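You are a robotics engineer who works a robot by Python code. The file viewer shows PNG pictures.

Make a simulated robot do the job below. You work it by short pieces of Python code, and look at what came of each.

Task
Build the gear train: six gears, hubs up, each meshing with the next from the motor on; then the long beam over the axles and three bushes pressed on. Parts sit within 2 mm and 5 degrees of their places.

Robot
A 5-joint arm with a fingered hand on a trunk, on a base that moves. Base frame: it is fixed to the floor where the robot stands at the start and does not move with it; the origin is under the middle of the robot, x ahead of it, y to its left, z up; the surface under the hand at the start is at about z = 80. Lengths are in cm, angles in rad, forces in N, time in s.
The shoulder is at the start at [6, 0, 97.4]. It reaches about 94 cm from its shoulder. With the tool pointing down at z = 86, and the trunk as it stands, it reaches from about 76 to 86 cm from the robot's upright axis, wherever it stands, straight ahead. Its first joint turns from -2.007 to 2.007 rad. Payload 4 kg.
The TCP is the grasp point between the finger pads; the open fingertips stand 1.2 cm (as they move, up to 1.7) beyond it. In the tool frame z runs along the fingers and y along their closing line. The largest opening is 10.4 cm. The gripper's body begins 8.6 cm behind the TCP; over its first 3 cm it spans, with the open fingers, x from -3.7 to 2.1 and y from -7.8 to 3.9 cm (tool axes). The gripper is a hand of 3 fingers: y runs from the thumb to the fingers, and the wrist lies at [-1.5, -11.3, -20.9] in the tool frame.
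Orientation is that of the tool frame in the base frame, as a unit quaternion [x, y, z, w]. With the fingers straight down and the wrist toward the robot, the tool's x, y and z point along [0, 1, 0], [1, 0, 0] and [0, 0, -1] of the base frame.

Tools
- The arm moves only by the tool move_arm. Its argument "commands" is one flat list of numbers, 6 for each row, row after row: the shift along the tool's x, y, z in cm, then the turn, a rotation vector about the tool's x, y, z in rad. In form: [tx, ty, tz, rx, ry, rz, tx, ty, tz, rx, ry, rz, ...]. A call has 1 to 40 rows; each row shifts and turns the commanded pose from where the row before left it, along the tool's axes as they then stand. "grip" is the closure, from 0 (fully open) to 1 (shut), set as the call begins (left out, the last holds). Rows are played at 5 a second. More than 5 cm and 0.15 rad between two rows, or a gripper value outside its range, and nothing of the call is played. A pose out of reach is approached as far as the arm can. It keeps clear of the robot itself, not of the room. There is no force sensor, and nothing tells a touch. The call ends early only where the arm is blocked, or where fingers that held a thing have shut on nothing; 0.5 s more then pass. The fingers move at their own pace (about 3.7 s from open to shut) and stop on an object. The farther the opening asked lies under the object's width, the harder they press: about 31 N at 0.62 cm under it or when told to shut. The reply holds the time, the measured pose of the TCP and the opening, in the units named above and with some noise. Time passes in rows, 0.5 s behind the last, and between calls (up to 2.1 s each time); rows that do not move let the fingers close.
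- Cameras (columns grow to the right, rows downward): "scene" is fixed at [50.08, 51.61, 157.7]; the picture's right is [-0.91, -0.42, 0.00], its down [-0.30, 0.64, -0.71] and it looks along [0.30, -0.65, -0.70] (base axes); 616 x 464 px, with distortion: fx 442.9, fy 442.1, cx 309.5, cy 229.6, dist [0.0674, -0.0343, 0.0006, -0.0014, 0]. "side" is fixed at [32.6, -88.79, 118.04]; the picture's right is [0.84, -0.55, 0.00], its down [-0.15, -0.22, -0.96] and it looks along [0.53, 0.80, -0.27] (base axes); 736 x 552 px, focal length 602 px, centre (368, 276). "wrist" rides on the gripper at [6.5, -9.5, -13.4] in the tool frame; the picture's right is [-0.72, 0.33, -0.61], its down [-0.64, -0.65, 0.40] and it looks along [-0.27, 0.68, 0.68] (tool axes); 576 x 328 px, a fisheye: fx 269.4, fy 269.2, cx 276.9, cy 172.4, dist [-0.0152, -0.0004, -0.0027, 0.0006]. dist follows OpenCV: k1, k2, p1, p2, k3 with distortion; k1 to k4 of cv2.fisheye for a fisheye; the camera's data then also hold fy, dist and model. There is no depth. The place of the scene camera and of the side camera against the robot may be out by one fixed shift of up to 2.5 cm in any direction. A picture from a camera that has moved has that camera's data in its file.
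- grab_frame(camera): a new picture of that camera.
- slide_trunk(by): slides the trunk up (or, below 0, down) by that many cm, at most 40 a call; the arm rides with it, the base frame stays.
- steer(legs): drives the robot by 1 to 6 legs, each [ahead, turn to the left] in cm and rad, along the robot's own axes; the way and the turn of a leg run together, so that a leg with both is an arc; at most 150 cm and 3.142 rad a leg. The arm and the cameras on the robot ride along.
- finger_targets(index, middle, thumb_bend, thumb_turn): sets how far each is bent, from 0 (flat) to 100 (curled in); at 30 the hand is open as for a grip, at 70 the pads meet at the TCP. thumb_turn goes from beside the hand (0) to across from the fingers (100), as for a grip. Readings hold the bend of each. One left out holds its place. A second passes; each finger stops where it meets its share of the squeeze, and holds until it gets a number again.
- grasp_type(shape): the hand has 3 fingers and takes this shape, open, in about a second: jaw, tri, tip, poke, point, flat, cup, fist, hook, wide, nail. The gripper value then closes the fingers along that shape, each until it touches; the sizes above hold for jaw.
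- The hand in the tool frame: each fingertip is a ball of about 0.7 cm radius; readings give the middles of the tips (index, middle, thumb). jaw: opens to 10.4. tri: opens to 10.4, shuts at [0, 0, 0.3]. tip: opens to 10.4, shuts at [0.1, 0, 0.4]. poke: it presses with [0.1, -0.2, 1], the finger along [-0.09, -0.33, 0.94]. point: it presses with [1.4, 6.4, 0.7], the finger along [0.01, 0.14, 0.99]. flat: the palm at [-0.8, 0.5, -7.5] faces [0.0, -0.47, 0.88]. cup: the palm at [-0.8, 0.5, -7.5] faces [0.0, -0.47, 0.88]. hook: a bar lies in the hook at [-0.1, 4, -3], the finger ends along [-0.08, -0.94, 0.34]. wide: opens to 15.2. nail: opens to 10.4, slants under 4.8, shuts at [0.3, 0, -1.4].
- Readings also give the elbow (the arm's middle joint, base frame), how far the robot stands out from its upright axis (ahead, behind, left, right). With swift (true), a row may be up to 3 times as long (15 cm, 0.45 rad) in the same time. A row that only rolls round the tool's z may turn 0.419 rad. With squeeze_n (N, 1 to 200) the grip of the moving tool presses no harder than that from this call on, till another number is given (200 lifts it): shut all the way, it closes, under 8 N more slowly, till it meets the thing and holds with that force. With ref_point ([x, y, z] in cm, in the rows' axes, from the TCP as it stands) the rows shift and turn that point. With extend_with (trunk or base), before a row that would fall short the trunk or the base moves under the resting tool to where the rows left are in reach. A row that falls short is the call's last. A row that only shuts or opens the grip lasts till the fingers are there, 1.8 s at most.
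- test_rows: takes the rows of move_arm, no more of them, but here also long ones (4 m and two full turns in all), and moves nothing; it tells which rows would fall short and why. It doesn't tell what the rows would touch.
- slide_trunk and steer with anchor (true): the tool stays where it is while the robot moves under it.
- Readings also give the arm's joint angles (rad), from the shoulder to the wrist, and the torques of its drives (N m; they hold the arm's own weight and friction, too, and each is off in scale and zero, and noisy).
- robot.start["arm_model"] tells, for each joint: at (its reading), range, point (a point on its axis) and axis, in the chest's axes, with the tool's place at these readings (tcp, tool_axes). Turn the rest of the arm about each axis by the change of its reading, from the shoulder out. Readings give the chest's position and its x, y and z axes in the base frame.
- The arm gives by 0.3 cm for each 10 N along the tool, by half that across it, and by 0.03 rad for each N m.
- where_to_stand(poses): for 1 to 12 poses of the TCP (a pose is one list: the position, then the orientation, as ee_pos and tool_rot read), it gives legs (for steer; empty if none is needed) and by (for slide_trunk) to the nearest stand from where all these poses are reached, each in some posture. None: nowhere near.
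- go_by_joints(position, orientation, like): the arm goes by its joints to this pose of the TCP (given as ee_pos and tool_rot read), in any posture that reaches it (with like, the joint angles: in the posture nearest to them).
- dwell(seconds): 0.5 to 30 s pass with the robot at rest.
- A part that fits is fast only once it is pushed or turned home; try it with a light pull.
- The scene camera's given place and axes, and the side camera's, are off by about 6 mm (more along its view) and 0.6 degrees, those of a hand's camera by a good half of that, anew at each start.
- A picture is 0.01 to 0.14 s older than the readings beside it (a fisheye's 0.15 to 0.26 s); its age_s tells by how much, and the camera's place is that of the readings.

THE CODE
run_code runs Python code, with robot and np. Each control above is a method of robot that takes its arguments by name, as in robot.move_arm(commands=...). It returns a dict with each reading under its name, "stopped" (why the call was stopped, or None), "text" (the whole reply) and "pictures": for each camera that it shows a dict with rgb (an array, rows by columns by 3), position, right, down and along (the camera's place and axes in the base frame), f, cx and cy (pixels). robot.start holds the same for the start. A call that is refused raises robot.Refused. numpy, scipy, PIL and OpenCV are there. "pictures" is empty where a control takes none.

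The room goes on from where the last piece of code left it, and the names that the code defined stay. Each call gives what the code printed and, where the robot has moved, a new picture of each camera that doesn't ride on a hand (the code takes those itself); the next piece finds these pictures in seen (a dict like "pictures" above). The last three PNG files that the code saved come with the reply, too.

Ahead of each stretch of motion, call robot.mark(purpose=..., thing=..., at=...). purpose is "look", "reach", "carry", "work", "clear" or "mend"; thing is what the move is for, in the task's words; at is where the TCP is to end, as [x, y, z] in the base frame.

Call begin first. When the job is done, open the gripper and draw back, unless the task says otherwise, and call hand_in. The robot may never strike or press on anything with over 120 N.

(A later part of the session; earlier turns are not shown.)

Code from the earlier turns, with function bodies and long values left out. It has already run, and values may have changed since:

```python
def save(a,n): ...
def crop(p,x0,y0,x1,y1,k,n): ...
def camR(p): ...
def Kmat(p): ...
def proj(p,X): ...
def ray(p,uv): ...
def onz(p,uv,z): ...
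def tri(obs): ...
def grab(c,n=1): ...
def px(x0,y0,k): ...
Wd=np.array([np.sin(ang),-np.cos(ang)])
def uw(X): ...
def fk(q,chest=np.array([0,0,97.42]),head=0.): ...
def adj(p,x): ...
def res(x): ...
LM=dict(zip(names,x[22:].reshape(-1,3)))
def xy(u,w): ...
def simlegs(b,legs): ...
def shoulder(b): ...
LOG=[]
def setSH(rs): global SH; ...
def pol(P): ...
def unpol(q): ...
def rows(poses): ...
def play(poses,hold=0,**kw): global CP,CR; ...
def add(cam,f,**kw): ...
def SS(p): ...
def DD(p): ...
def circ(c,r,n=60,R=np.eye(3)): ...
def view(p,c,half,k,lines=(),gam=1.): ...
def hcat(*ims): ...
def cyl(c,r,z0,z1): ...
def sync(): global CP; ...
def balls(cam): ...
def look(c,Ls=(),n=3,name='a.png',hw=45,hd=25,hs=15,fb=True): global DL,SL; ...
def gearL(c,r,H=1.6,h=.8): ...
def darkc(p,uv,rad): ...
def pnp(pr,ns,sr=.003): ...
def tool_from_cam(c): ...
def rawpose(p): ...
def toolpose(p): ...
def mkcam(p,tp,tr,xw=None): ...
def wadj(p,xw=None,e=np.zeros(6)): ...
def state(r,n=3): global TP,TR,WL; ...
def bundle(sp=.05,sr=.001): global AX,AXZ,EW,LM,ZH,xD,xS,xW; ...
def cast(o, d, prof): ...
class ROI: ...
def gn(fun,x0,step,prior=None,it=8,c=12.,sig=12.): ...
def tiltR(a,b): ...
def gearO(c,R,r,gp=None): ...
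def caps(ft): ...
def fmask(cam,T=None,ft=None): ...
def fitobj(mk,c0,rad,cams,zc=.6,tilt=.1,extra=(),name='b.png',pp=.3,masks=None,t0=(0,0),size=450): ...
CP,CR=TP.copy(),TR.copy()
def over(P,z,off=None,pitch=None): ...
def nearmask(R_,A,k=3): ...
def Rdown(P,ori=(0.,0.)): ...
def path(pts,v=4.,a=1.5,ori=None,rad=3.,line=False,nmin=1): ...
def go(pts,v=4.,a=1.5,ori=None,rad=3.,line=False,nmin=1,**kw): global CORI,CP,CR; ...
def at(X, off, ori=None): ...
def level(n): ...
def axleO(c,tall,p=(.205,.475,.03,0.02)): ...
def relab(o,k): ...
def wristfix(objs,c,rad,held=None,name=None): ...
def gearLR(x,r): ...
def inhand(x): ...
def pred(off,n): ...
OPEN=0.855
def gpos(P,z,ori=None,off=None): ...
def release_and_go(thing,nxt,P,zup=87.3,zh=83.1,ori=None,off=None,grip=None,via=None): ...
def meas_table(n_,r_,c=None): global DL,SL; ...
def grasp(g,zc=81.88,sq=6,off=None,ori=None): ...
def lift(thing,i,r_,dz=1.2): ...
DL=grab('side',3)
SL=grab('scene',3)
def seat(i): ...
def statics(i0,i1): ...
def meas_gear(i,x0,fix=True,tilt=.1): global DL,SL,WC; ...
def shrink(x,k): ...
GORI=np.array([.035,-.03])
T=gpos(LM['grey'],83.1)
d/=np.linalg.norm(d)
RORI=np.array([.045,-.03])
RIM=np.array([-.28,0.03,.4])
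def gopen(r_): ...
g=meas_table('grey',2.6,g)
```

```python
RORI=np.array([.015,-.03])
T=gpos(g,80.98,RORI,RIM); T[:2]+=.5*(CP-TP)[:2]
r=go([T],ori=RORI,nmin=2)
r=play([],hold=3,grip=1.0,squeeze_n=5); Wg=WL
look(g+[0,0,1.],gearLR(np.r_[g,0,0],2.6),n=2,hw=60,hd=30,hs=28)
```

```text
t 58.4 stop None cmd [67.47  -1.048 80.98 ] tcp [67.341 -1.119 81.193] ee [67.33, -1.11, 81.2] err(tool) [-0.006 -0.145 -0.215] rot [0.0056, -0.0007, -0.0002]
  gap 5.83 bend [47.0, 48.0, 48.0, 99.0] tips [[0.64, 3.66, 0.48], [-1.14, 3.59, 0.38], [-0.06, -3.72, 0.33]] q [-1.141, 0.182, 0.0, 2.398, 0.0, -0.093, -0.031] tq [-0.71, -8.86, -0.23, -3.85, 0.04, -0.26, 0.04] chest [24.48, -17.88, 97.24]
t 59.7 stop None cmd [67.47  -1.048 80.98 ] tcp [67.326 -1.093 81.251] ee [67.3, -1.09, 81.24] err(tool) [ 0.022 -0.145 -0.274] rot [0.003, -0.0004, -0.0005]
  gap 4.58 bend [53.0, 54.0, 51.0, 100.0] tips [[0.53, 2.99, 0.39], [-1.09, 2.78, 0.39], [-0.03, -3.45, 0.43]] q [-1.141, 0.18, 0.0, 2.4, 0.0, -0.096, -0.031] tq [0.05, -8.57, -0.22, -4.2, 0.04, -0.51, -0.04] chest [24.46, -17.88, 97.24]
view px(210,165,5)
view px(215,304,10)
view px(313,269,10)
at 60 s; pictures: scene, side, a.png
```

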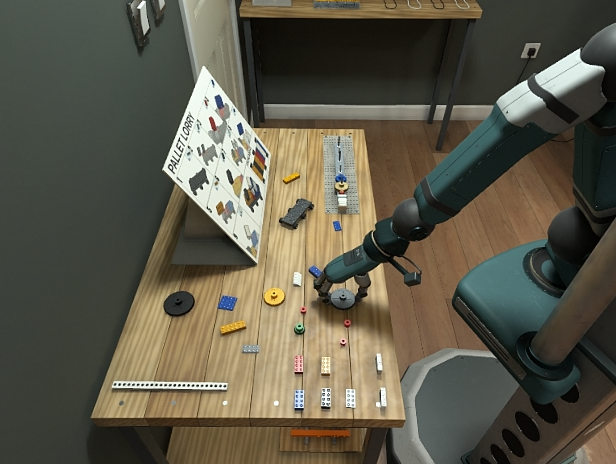

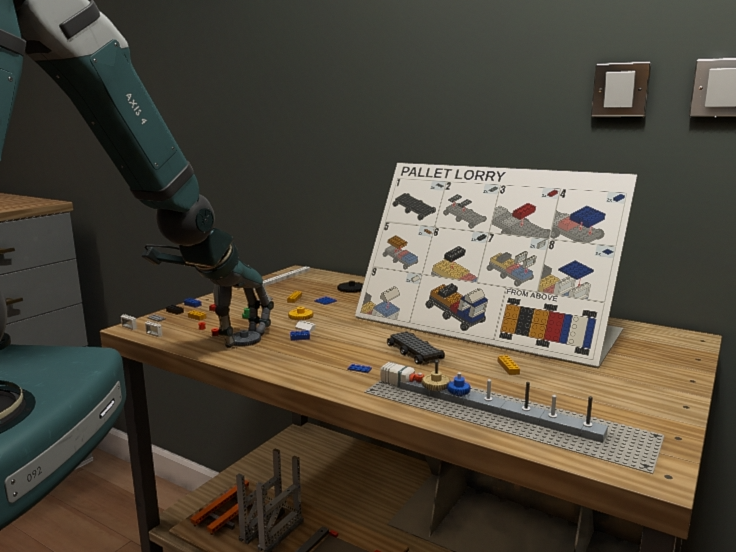

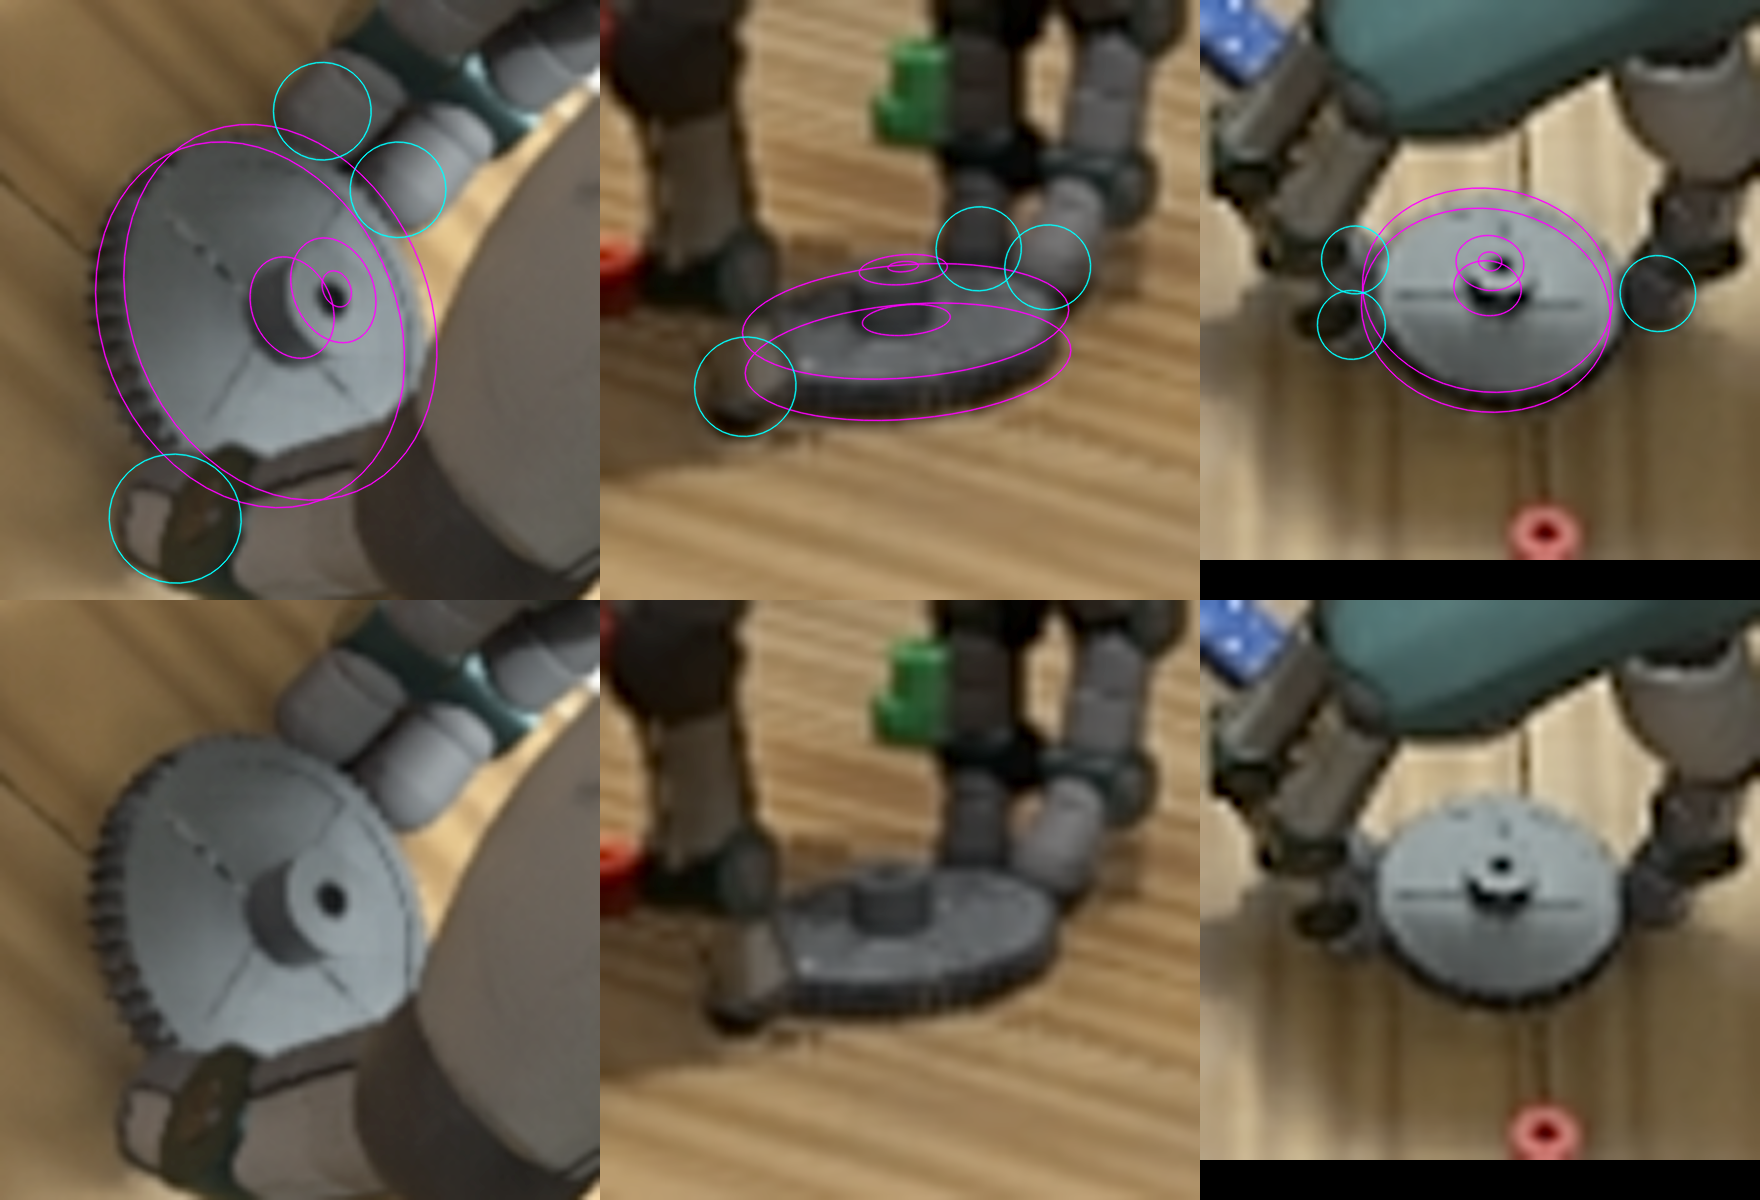

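```python
def caps(ft):
    i,m,t=[np.array(x) for x in ft]; o=[]
    def chain(P,Rr):
        for k in range(len(P)-1):
            for a in np.linspace(0,1,9): o.append((P[k]+a*(P[k+1]-P[k]),Rr[k]+(Rr[k+1]-Rr[k])*a**(2 if k<2 else .5)))
    s=np.clip((i[1]-1)/5,0,1); st=np.clip((-t[1]-1.1)/5,0,1)
    chain(np.cumsum([i+[-.05,.05,0],(.15,.85-1.3*s,-2.0),(.2,.6-1.5*s,-2.5),(.3,-.5-1.8*s,-4)],0),[.76,1.1,1.15,1.2])
    chain(np.cumsum([m,(-.2,1.3-.8*s,-1.7),(-.2,1.-1.3*s,-2.6),(-.3,-1-2.3*s,-4)],0),[.8,1.2,1.2,1.2])
    chain(np.cumsum([t,(.05,-.9+1.5*st,-2.2),(.15,-1.2+2*st,-3.2),(-.1,-.8+1.2*st,-4.)],0),[.83,1.12,1.3,2.])
    return o
def fit_hand(r_,c,t0=(0,0)):
    global DL,SL
    DL=grab('side',2);SL=grab('scene',2)
    x=fitobj(lambda c,R:gearO(c,R,r_),c,r_+.3,[wadj(WL),DD(DL),SS(SL)],size=330,t0=t0); o,n=TR.T@(x[:3]-TP),TR.T@tiltR(*x[3:])[:,2]; print('in tool',o,n); return o,n
robot.mark(purpose='carry',thing='third gear (grey)',at=gpos(AX[2],82.7).tolist())
r=go([CP+[0,0,1.8]],v=.5,a=.25,hold=1)
off,n=fit_hand(2.6,TP+TR@np.array([-.28,-.15,1.2]))
save(hcat(view(Wg,(265,225),60,7,gam=.7),view(WL,(265,225),60,7,gam=.7)),'c.png'); Wg2=WL
```

```text
t 61.1 stop stopped in row 6: the held thing left the tool; the commanded pose is now the measured one cmd [67.47  -1.048 82.78 ] tcp [67.444 -1.072 82.935] ee [67.42, -1.07, 82.96] err(tool) [-0.012 -0.032 -0.156] rot [0.0, -0.0009, 0.0004]
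  gap 2.65 bend [61.0, 60.0, 59.0, 100.0] tips [[0.58, 1.92, 0.37], [-1.12, 2.02, 0.43], [-0.05, -2.34, 0.19]] q [-1.141, 0.138, 0.0, 2.389, 0.0, -0.045, -0.031] tq [-0.4, -9.3, -0.14, -5.59, 0.03, -0.73, 0.02] chest [24.48, -17.87, 97.24]
t: 61.1
ee_pos: [67.42, -1.07, 82.96]
tool_rot: [0.517, 0.856, 0.001, 0.012]
finger_gap: 2.65
shape: jaw
bend: [61.0, 60.0, 59.0, 100.0]
fingertips: [[0.58, 1.92, 0.37], [-1.12, 2.02, 0.43], [-0.05, -2.34, 0.19]]
joint angles: [-1.141, 0.138, 0.0, 2.389, 0.0, -0.045, -0.031]
joint torques: [-0.4, -9.3, -0.14, -5.59, 0.03, -0.73, 0.02]
elbow: [36.53, -17.88, 130.59]
joints allow a turn about the tool's z of: [0.0, 0.0]
trunk travel left (down, up): [-48.7, 50.3]
robot x, y, heading: [24.46, -17.86, -0.684]
stands out: [28.6, 28.6, 45.4, 32.6]
chest position: [24.48, -17.87, 97.24]
chest axes: [[0.7761, -0.6306, 0.0], [0.6306, 0.7761, -0.0002], [0.0001, 0.0002, 1.0]]
stopped in row 6: the held thing left the tool; the commanded pose is now the measured one
fit [67.16  -1.519 81.391 -0.067  0.123] sd [0.01  0.006 0.009 0.004 0.005] cost 14743.0
in tool [-0.234 -0.482  1.542] [-0.017  0.154 -0.988]
view px(205,165,7)
view px(205,165,7)
at 62 s; pictures: scene, side, b.png, c.png
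```

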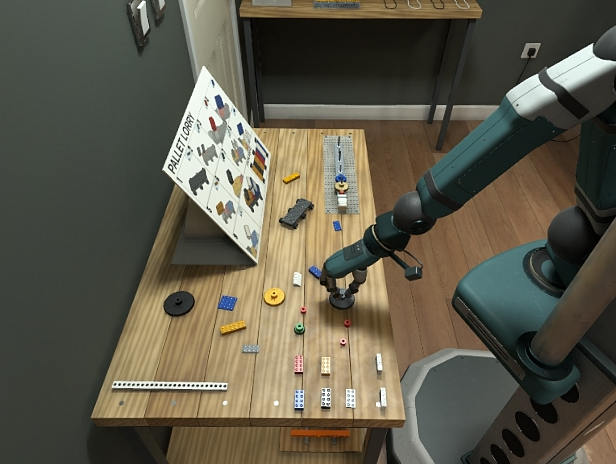

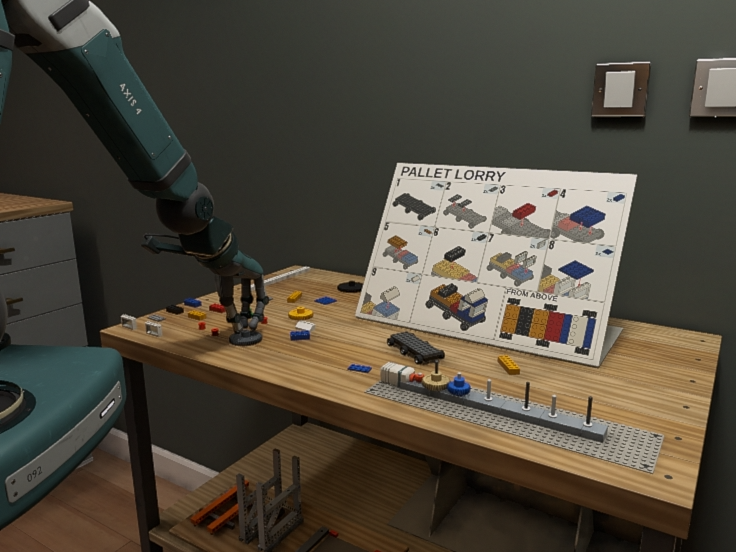

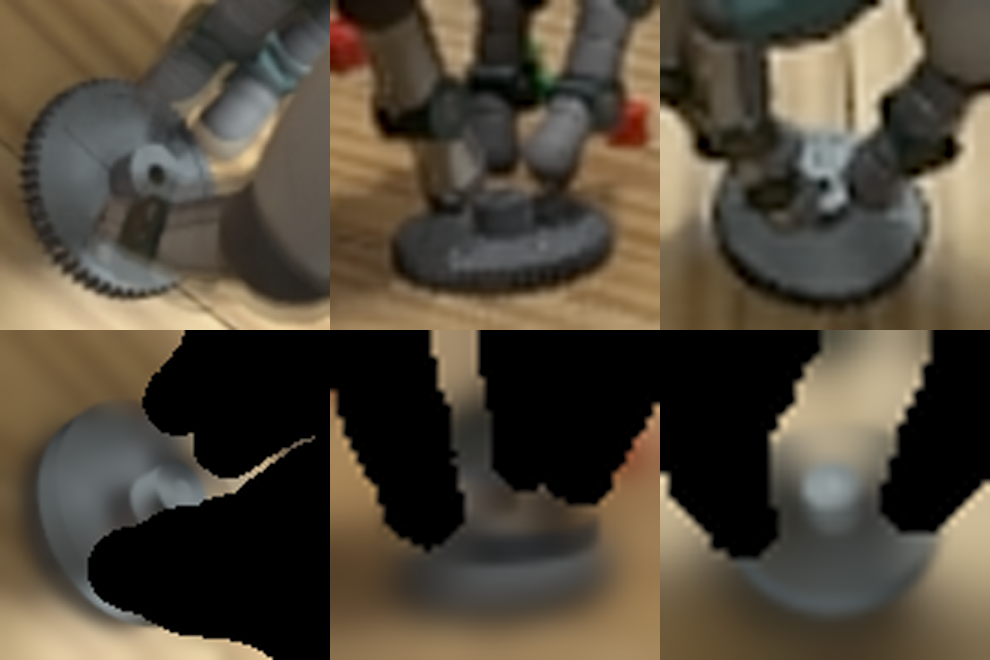

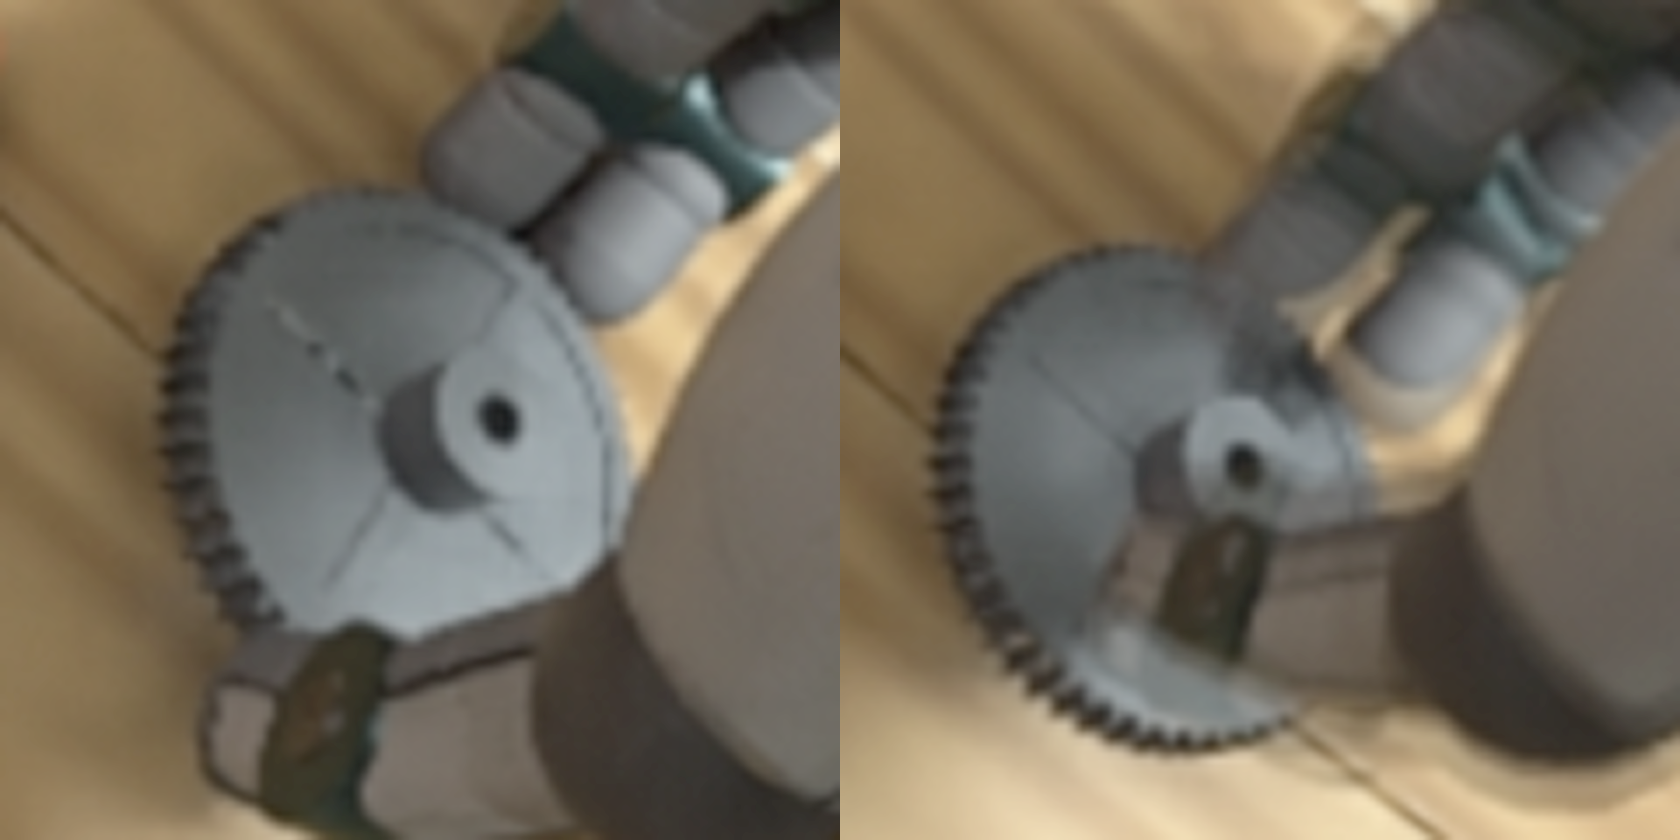

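```python
robot.mark(purpose='mend',thing='third gear (grey)',at=[67.3,-1.5,81.0])
r=go([CP+[0,0,.7]],v=.5,a=.5,ori=(0,0),grip=.6,squeeze_n=20)
state(robot.grasp_type(shape='nail'))
r=play([],hold=2,grip=1-2.4/10.4)
r=play([],hold=5)
c=TP+[0,0,1.5]; look(c,(),hw=75,hd=37,hs=37)
```

```text
t 62.7 stop None cmd [67.444 -1.072 83.635] tcp [67.376 -1.021 83.662] ee [67.36, -1.03, 83.68] err(tool) [ 0.076 -0.039 -0.026] rot [-0.0016, -0.0028, -0.0049]
  gap 3.95 bend [54.0, 54.0, 55.0, 100.0] tips [[0.61, 2.76, 0.41], [-1.13, 2.79, 0.39], [-0.13, -2.89, 0.28]] q [-1.141, 0.119, 0.0, 2.377, 0.0, -0.002, -0.005] tq [-0.12, -9.79, -0.22, -5.33, 0.02, -0.65, 0.03] chest [24.48, -17.88, 97.24]
t 63.6 stop None cmd [67.444 -1.072 83.635] tcp [67.378 -1.02  83.652] ee [67.36, -1.03, 83.67] err(tool) [ 0.076 -0.036 -0.017] rot [-0.0015, -0.0028, -0.005]
  gap 9.68 bend [31.0, 92.0, 34.0, 98.0] tips [[0.01, 5.76, 0.35], [-0.84, -0.41, -4.46], [-0.02, -5.8, 0.24]] q [-1.141, 0.119, 0.0, 2.377, 0.0, -0.002, -0.005] tq [-0.25, -9.59, -0.23, -5.53, 0.08, -0.7, 0.02] chest [24.49, -17.87, 97.24]
t 67.0 stop None cmd [67.444 -1.072 83.635] tcp [67.378 -1.02  83.652] ee [67.36, -1.03, 83.67] err(tool) [ 0.076 -0.036 -0.016] rot [-0.0015, -0.0028, -0.005]
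  gap 2.24 bend [72.0, 93.0, 50.0, 100.0] tips [[0.23, 1.76, -1.39], [-0.87, -0.38, -4.81], [0.23, -1.88, -1.45]] q [-1.141, 0.119, 0.0, 2.377, 0.0, -0.002, -0.005] tq [-0.27, -9.62, -0.05, -5.62, 0.07, -0.69, 0.01] chest [24.49, -17.87, 97.24]
t 68.0 stop None cmd [67.444 -1.072 83.635] tcp [67.378 -1.02  83.652] ee [67.36, -1.03, 83.67] err(tool) [ 0.076 -0.036 -0.016] rot [-0.0015, -0.0028, -0.005]
  gap 2.33 bend [71.0, 93.0, 50.0, 100.0] tips [[0.23, 1.89, -1.35], [-0.92, -0.39, -4.71], [0.22, -2.04, -1.51]] q [-1.141, 0.119, 0.0, 2.377, 0.0, -0.002, -0.005] tq [-0.1, -9.65, -0.21, -5.49, 0.06, -0.69, 0.0] chest [24.49, -17.87, 97.24]
view px(208,140,4)
view px(205,273,8)
view px(306,249,8)
at 68 s; pictures: scene, side, a.png
```

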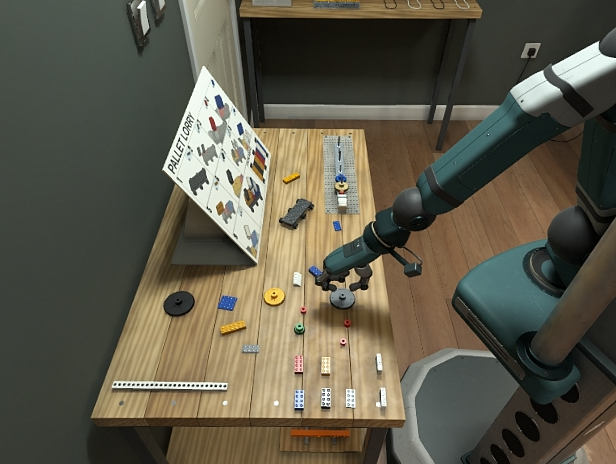

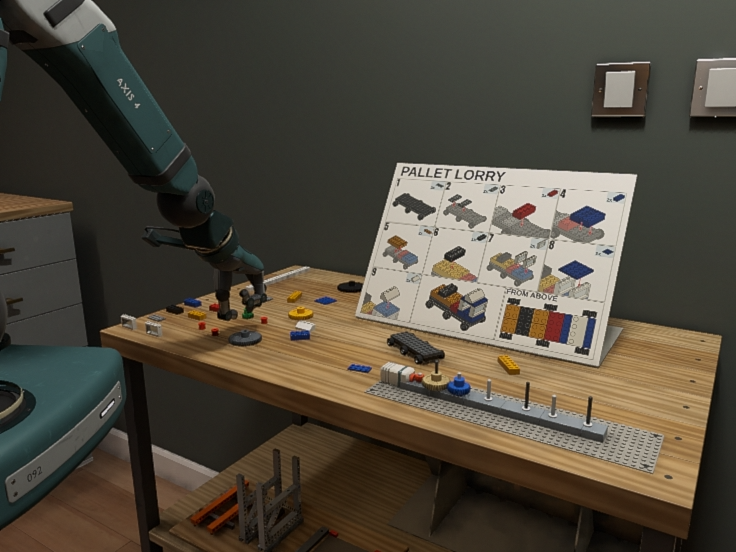

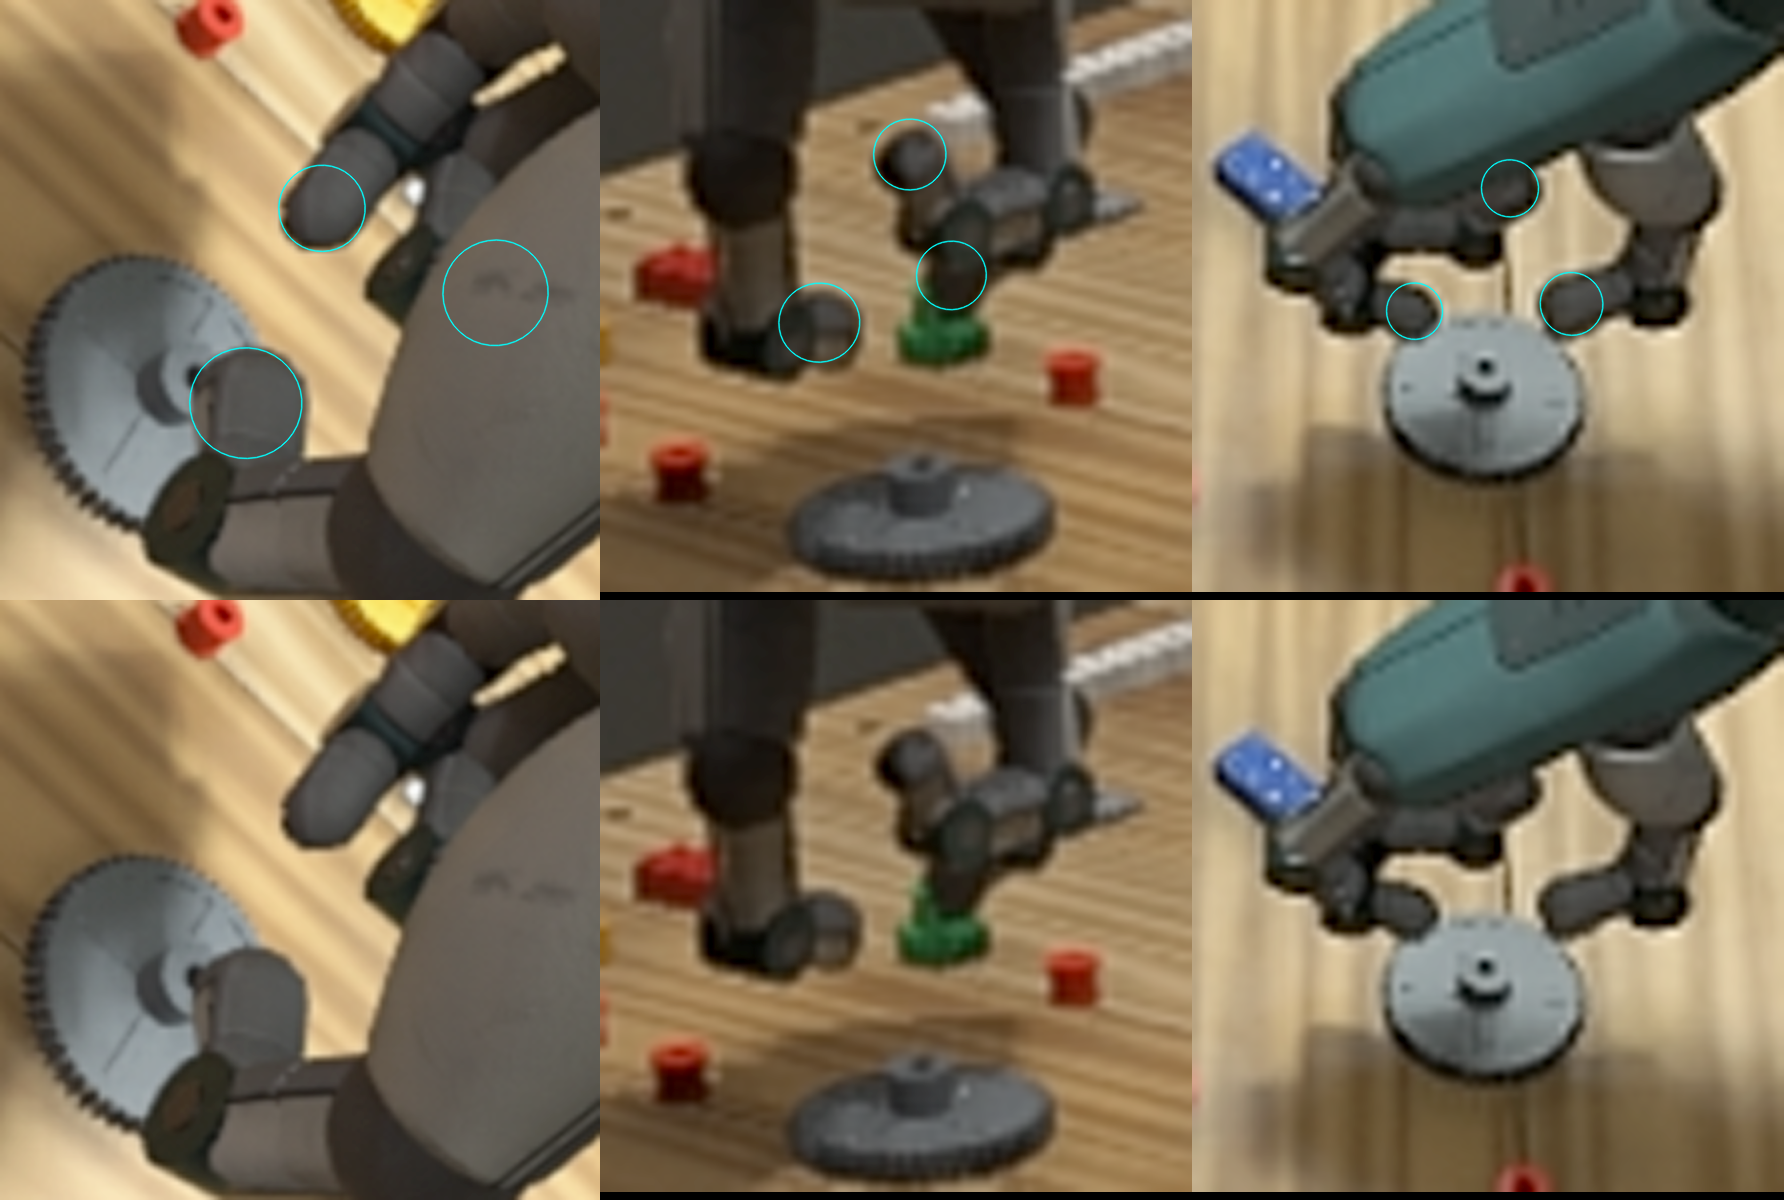

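```python
jawcaps=caps
def caps(ft):
    if LOG[-1]['shape']!='nail': return jawcaps(ft)
    i,m,t=[np.array(x) for x in ft]; o=[]
    def chain(P,Rr):
        for k in range(len(P)-1):
            for a in np.linspace(0,1,9): o.append((P[k]+a*(P[k+1]-P[k]),Rr[k]+(Rr[k+1]-Rr[k])*a**(2 if k<2 else .5)))
    chain(np.cumsum([i,(.2,2.0,-.7),(.3,1.5,-2.),(.3,-1.5,-4)],0),[.8,1.1,1.15,1.2])
    chain(np.cumsum([m,(-.2,1.3,1.5),(-.4,2.7,-.2),(-.3,-1,-4)],0),[.8,1.2,1.2,1.2])
    chain(np.cumsum([t,(.05,-2.4,-.6),(.0,-.2,-3.4),(-.1,-.2,-4.)],0),[.88,1.15,1.3,2.1])
    return o
g=meas_table('grey',2.6,np.array([67.35,-1.45,80.02]))
NH=np.array([.25,-.06,-1.4]); NORI=np.array([0.02,0.])
T=gpos(g,80.05,NORI,NH); T[:2]+=.5*(CP-TP)[:2]
r=go([T+[0,0,1.5],T],v=.8,a=.35,ori=NORI,hold=1,rad=1)
g=meas_table('grey',2.6,g)
```

```text
fit [67.556 -1.483 80.02   0.001  0.002] sd [0.002 0.003 0.002 0.001 0.001] cost 3477.6
moved by [ 0.206 -0.033 -0.   ] hub in tool [-0.493 -0.049  0.401]
view px(201,185,5)
view px(220,309,12)
view px(327,281,20)
t 69.7 stop None cmd [67.775 -1.697 80.05 ] tcp [67.636 -1.631 80.101] ee [67.65, -1.62, 80.12] err(tool) [ 0.12  -0.096 -0.053] rot [0.0032, -0.0018, -0.0045]
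  gap 2.38 bend [71.0, 93.0, 50.0, 100.0] tips [[0.24, 1.9, -1.4], [-0.92, -0.39, -4.71], [0.22, -2.04, -1.51]] q [-1.126, 0.213, 0.0, 2.409, 0.0, -0.143, -0.003] tq [-0.62, -8.85, 0.0, -3.59, 0.03, -0.22, 0.0] chest [24.47, -17.89, 97.25]
fit [67.384 -1.443 80.019  0.001  0.003] sd [0.004 0.004 0.002 0.001 0.001] cost 2395.6
moved by [-0.172  0.04  -0.   ] hub in tool [ 0.278 -0.153  0.397]
view px(222,166,5)
view px(219,309,12)
view px(327,282,20)
at 70 s; pictures: scene, side, b.png, a.png
```

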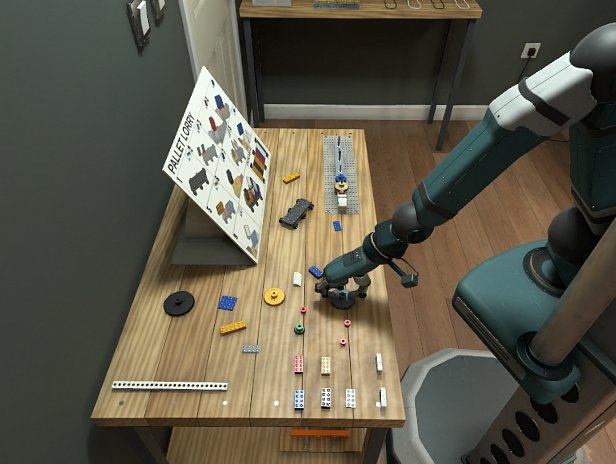

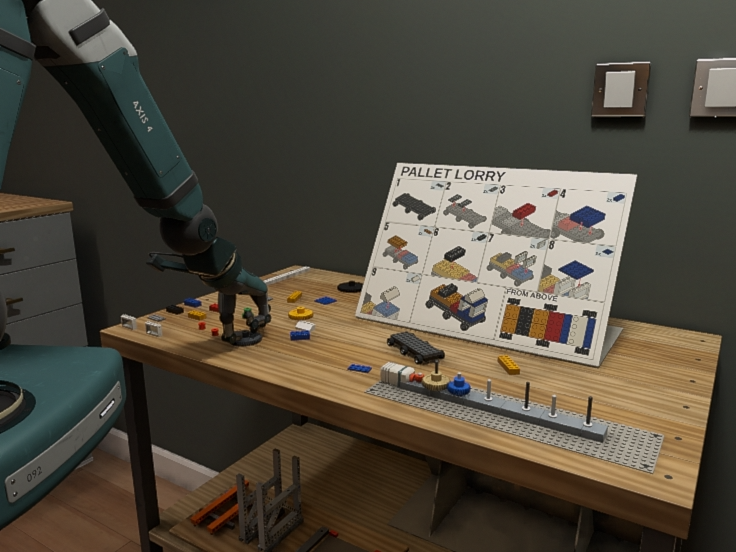

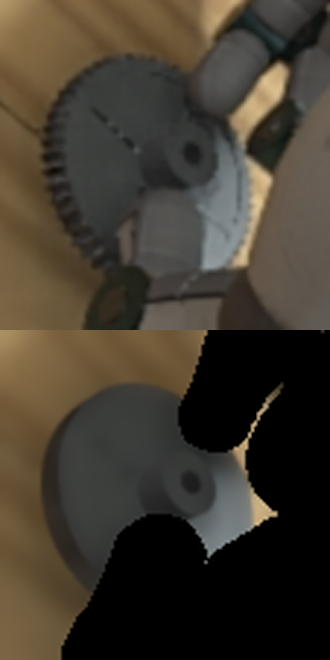

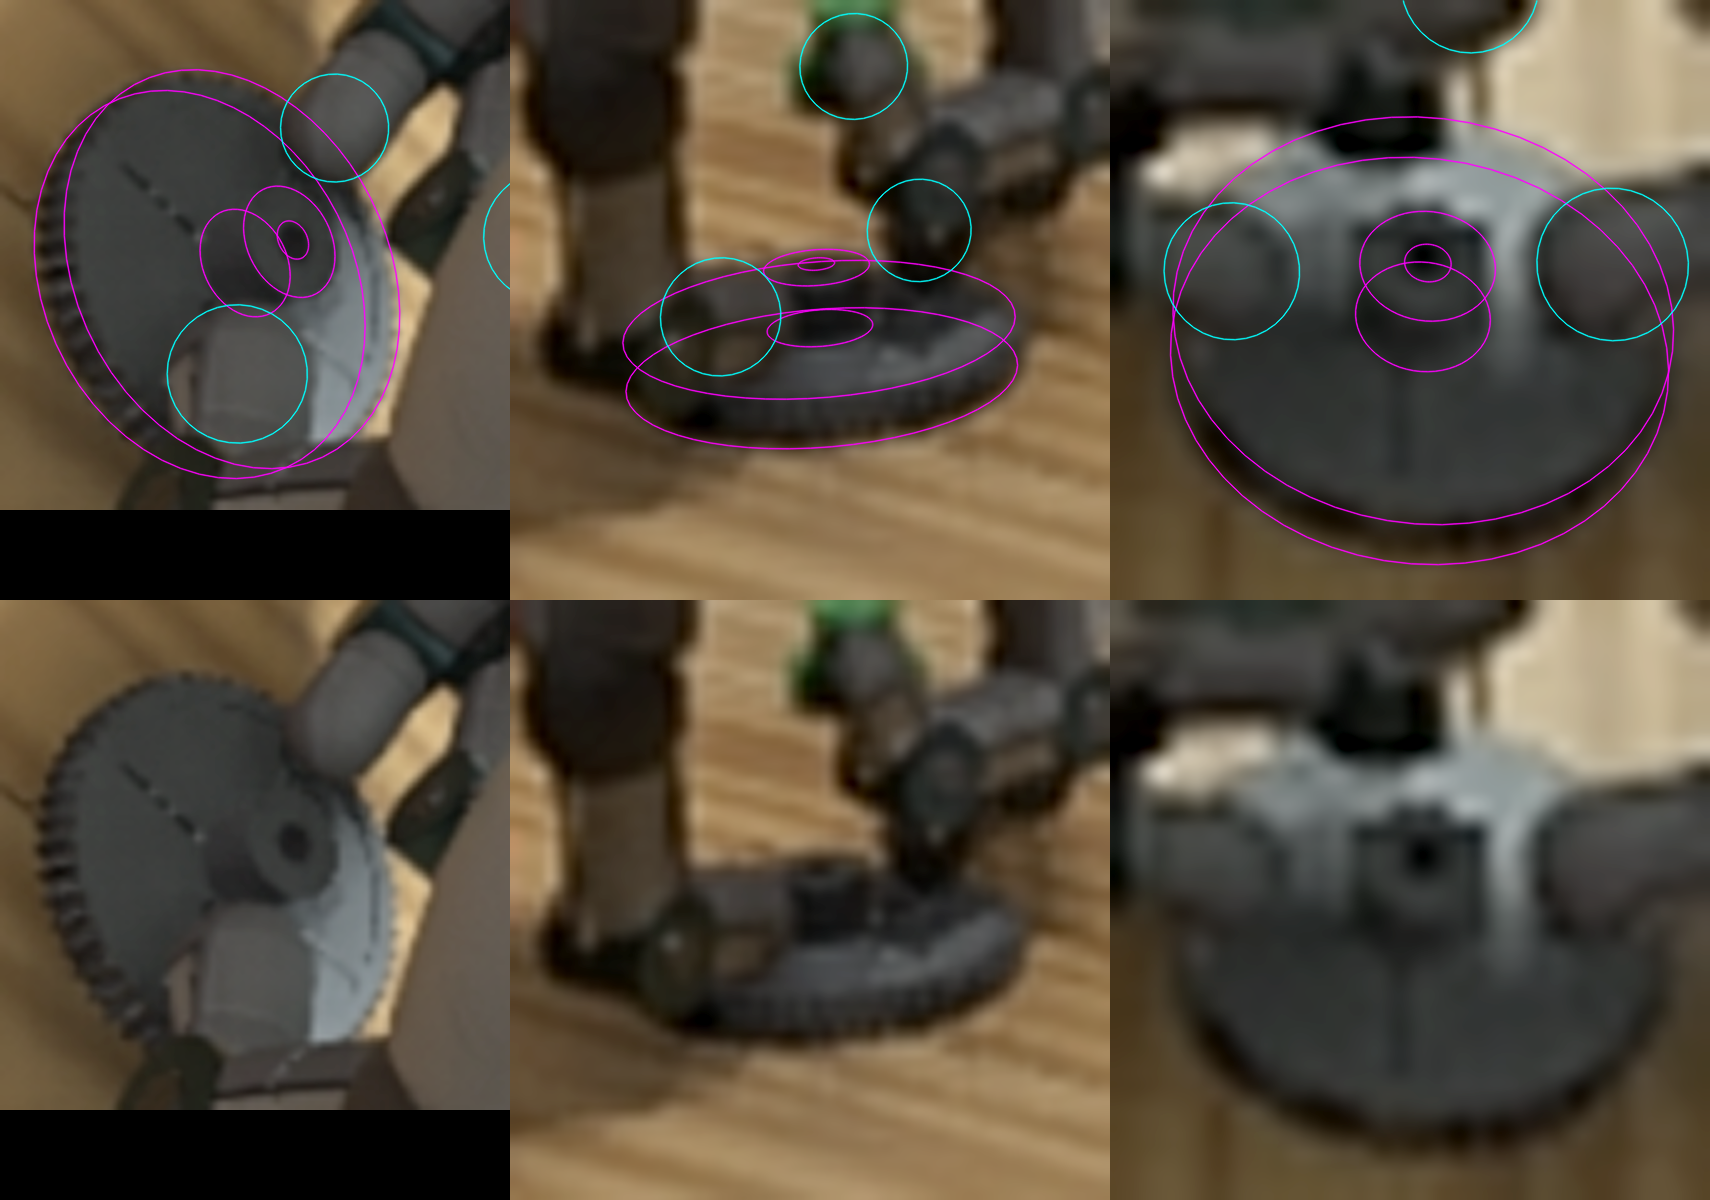

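```python
r=play([],hold=3,grip=1.0,squeeze_n=5); Wg=WL
robot.mark(purpose='carry',thing='third gear (grey)',at=gpos(AX[2],81.6).tolist())
r=go([CP+[0,0,1.6]],v=.5,a=.3,hold=1)
off,n=fit_hand(2.6,TP+TR@np.array([.25,-.1,.1]))
save(hcat(view(Wg,(272,215),60,7,gam=.7),view(WL,(272,215),60,7,gam=.7)),'c.png'); Wg2=WL
```

```text
t 71.6 stop None cmd [67.775 -1.697 80.05 ] tcp [67.6   -1.62  80.063] ee [67.61, -1.61, 80.08] err(tool) [ 0.145 -0.125 -0.015] rot [0.0028, -0.0018, -0.0047]
  gap 0.95 bend [75.0, 98.0, 50.0, 100.0] tips [[0.25, 1.0, -1.38], [-0.78, -0.49, -5.5], [0.3, -1.45, -1.54]] q [-1.126, 0.213, 0.0, 2.41, 0.0, -0.145, -0.003] tq [-0.03, -9.42, -0.06, -4.31, 0.07, -0.56, 0.02] chest [24.47, -17.88, 97.24]
t 72.9 stop None cmd [67.775 -1.697 81.65 ] tcp [67.68  -1.664 81.56 ] ee [67.64, -1.68, 81.55] err(tool) [ 0.071 -0.074  0.088] rot [0.0025, -0.0018, -0.0036]
  gap 0.89 bend [74.0, 99.0, 50.0, 100.0] tips [[0.26, 1.06, -1.37], [-0.93, -0.27, -5.69], [0.17, -1.3, -1.45]] q [-1.124, 0.171, 0.0, 2.4, 0.0, -0.093, -0.003] tq [-0.48, -10.09, -0.1, -5.0, 0.03, -0.69, 0.05] chest [24.48, -17.88, 97.24]
fit [67.485 -1.487 81.509 -0.009  0.055] sd [0.007 0.003 0.008 0.003 0.002] cost 9007.6
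in tool [ 0.244 -0.101  0.05 ] [-0.018  0.071 -0.997]
view px(212,155,7)
view px(212,155,7)
at 73 s; pictures: scene, side, b.png, c.png
```

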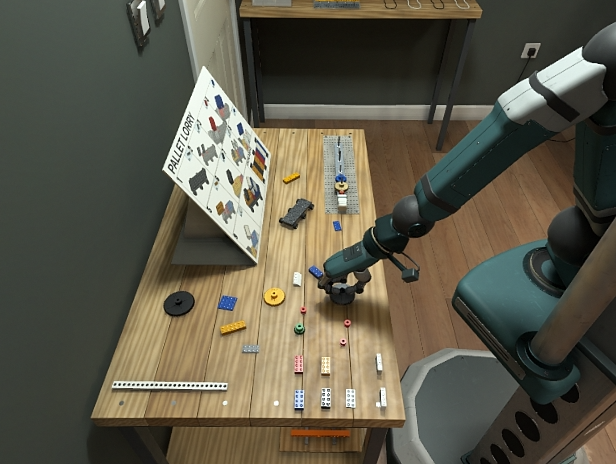

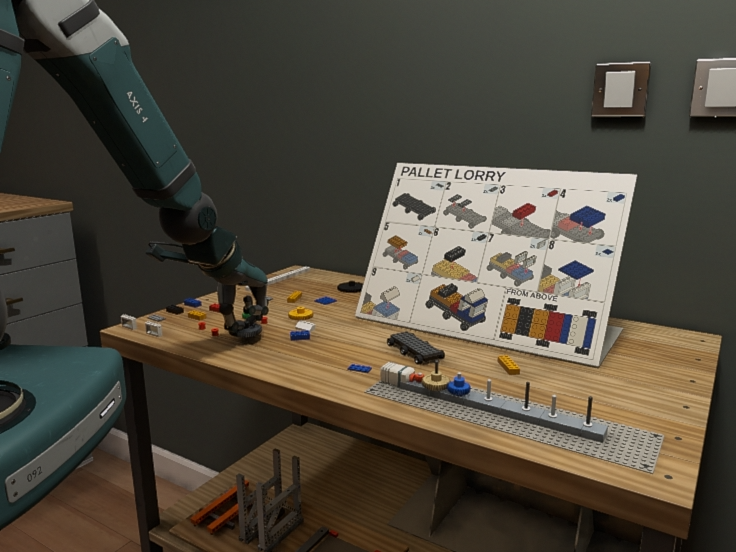

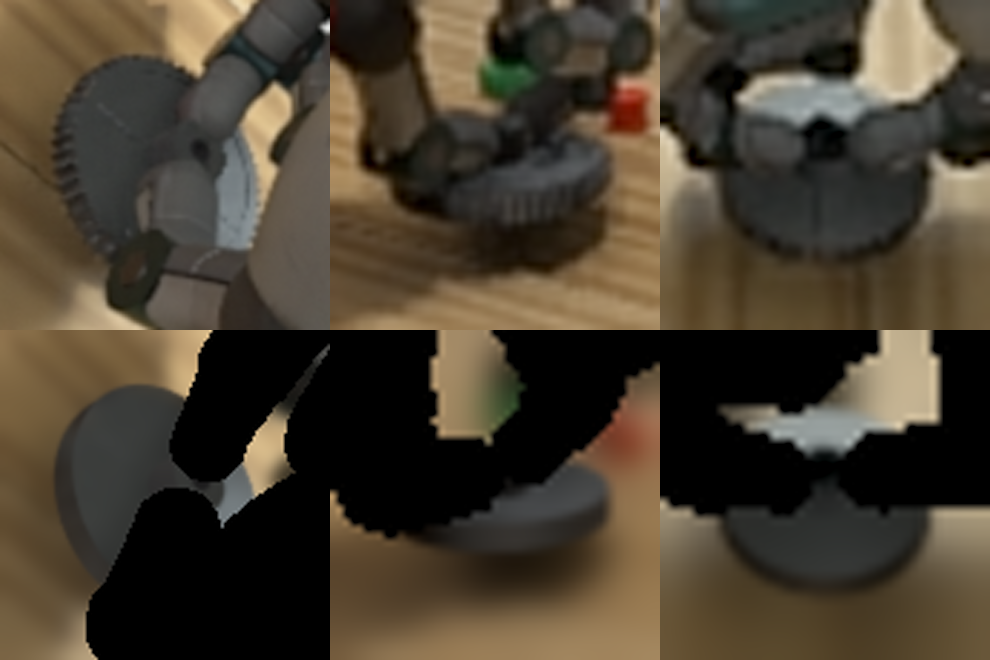

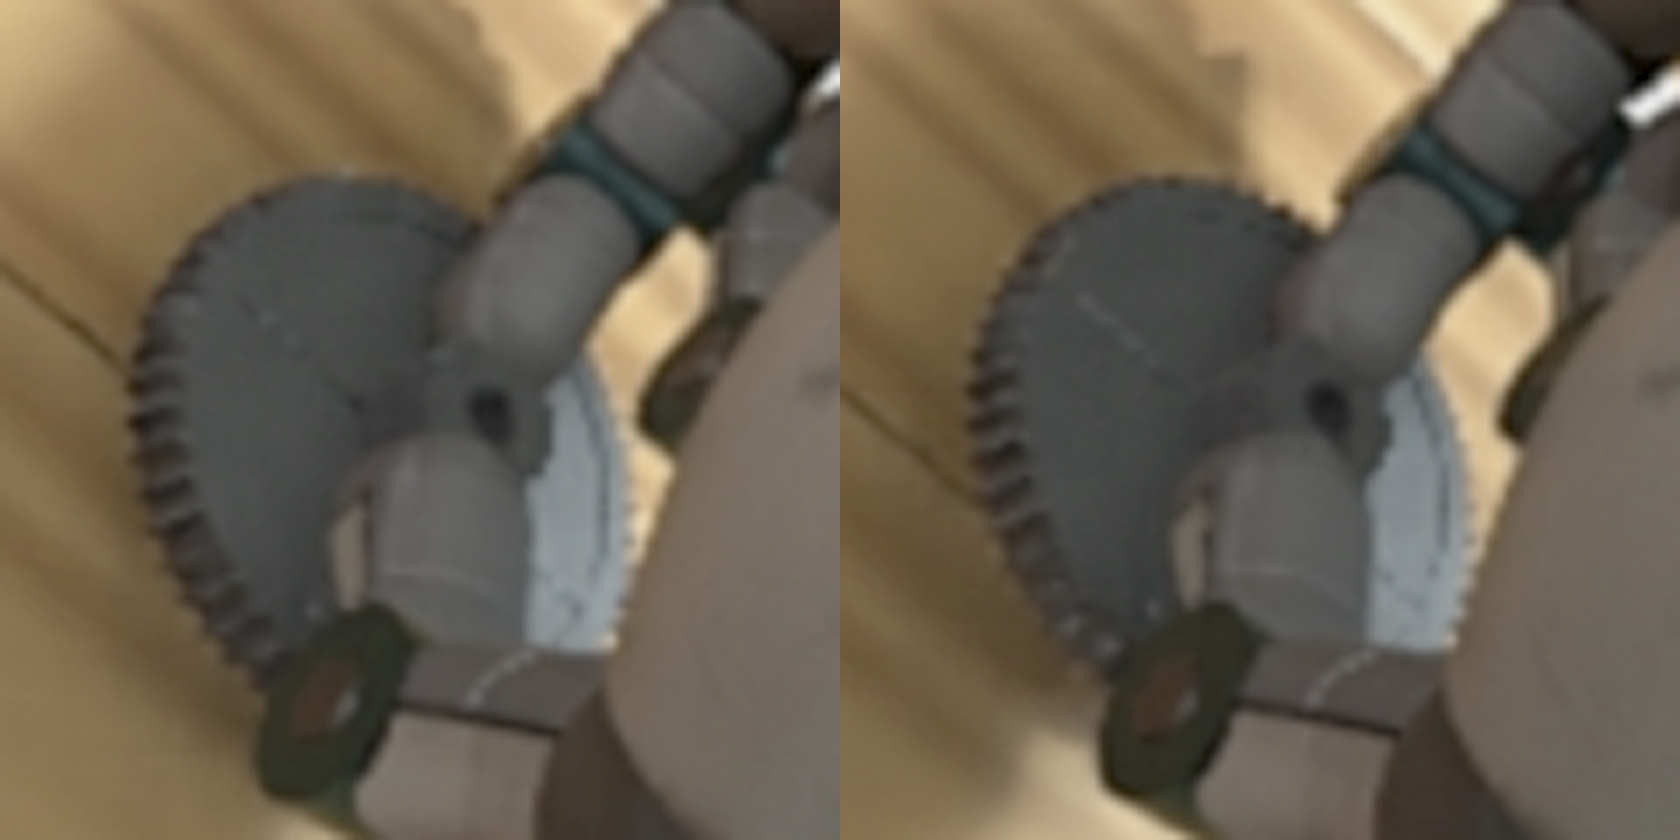

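```python
def cmp_hand(a,b,c=(272,215),h=50,name='d.png'):
    A,B=view(a,c,h,6,gam=.7),view(b,c,h,6,gam=.7); save(hcat(A,B,np.dstack([A.mean(2),B.mean(2),B.mean(2)]).astype(np.uint8)),name)
n=toolpose(Wg)[1].T@[0,0,1.]; off=np.array([.25,-.12,.05]); ori=level(n); print(ori)
T=at(AX[2]+[0,0,.7],off,ori)
r=go([CP+np.r_[Wd,4.5],T+np.r_[-1.5*Wd,1.5],T],v=3,a=.8,rad=2.5,ori=ori,hold=2,line=True)
x=meas_gear(2,pred(off,n),tilt=.001)
```

```text
[ 0.017 -0.003]
t 77.3 stop None cmd [ 83.618 -40.521  84.653] tcp [ 83.534 -40.566  84.569] ee [83.53, -40.59, 84.58] err(tool) [-0.071 -0.064  0.083] rot [0.0011, -0.0017, -0.0001]
  gap 0.94 bend [74.0, 99.0, 50.0, 100.0] tips [[0.39, 1.02, -1.37], [-0.93, -0.27, -5.69], [0.2, -1.28, -1.6]] q [-0.321, 0.426, 0.0, 1.894, 0.0, 0.159, -0.005] tq [0.01, -15.69, -0.2, -6.23, 0.07, -0.74, 0.01] chest [24.49, -17.88, 97.24]
wrist shift [ 0.038  0.163 -0.056]
fit [ 83.509 -40.09   84.454   0.003   0.012] sd [0.003 0.003 0.003 0.001 0.001] cost 18129.2
vs axle top [-0.085  0.156  0.554] above seat 2.9955739145683964 vs pred [-0.085  0.156 -0.146  0.003  0.012]
view px(214,164,5)
view px(459,342,10)
view px(324,144,17)
view px(214,164,5)
view px(459,342,10)
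view px(324,144,17)
at 77 s; pictures: scene, side, c.png, b.png, a.png
```

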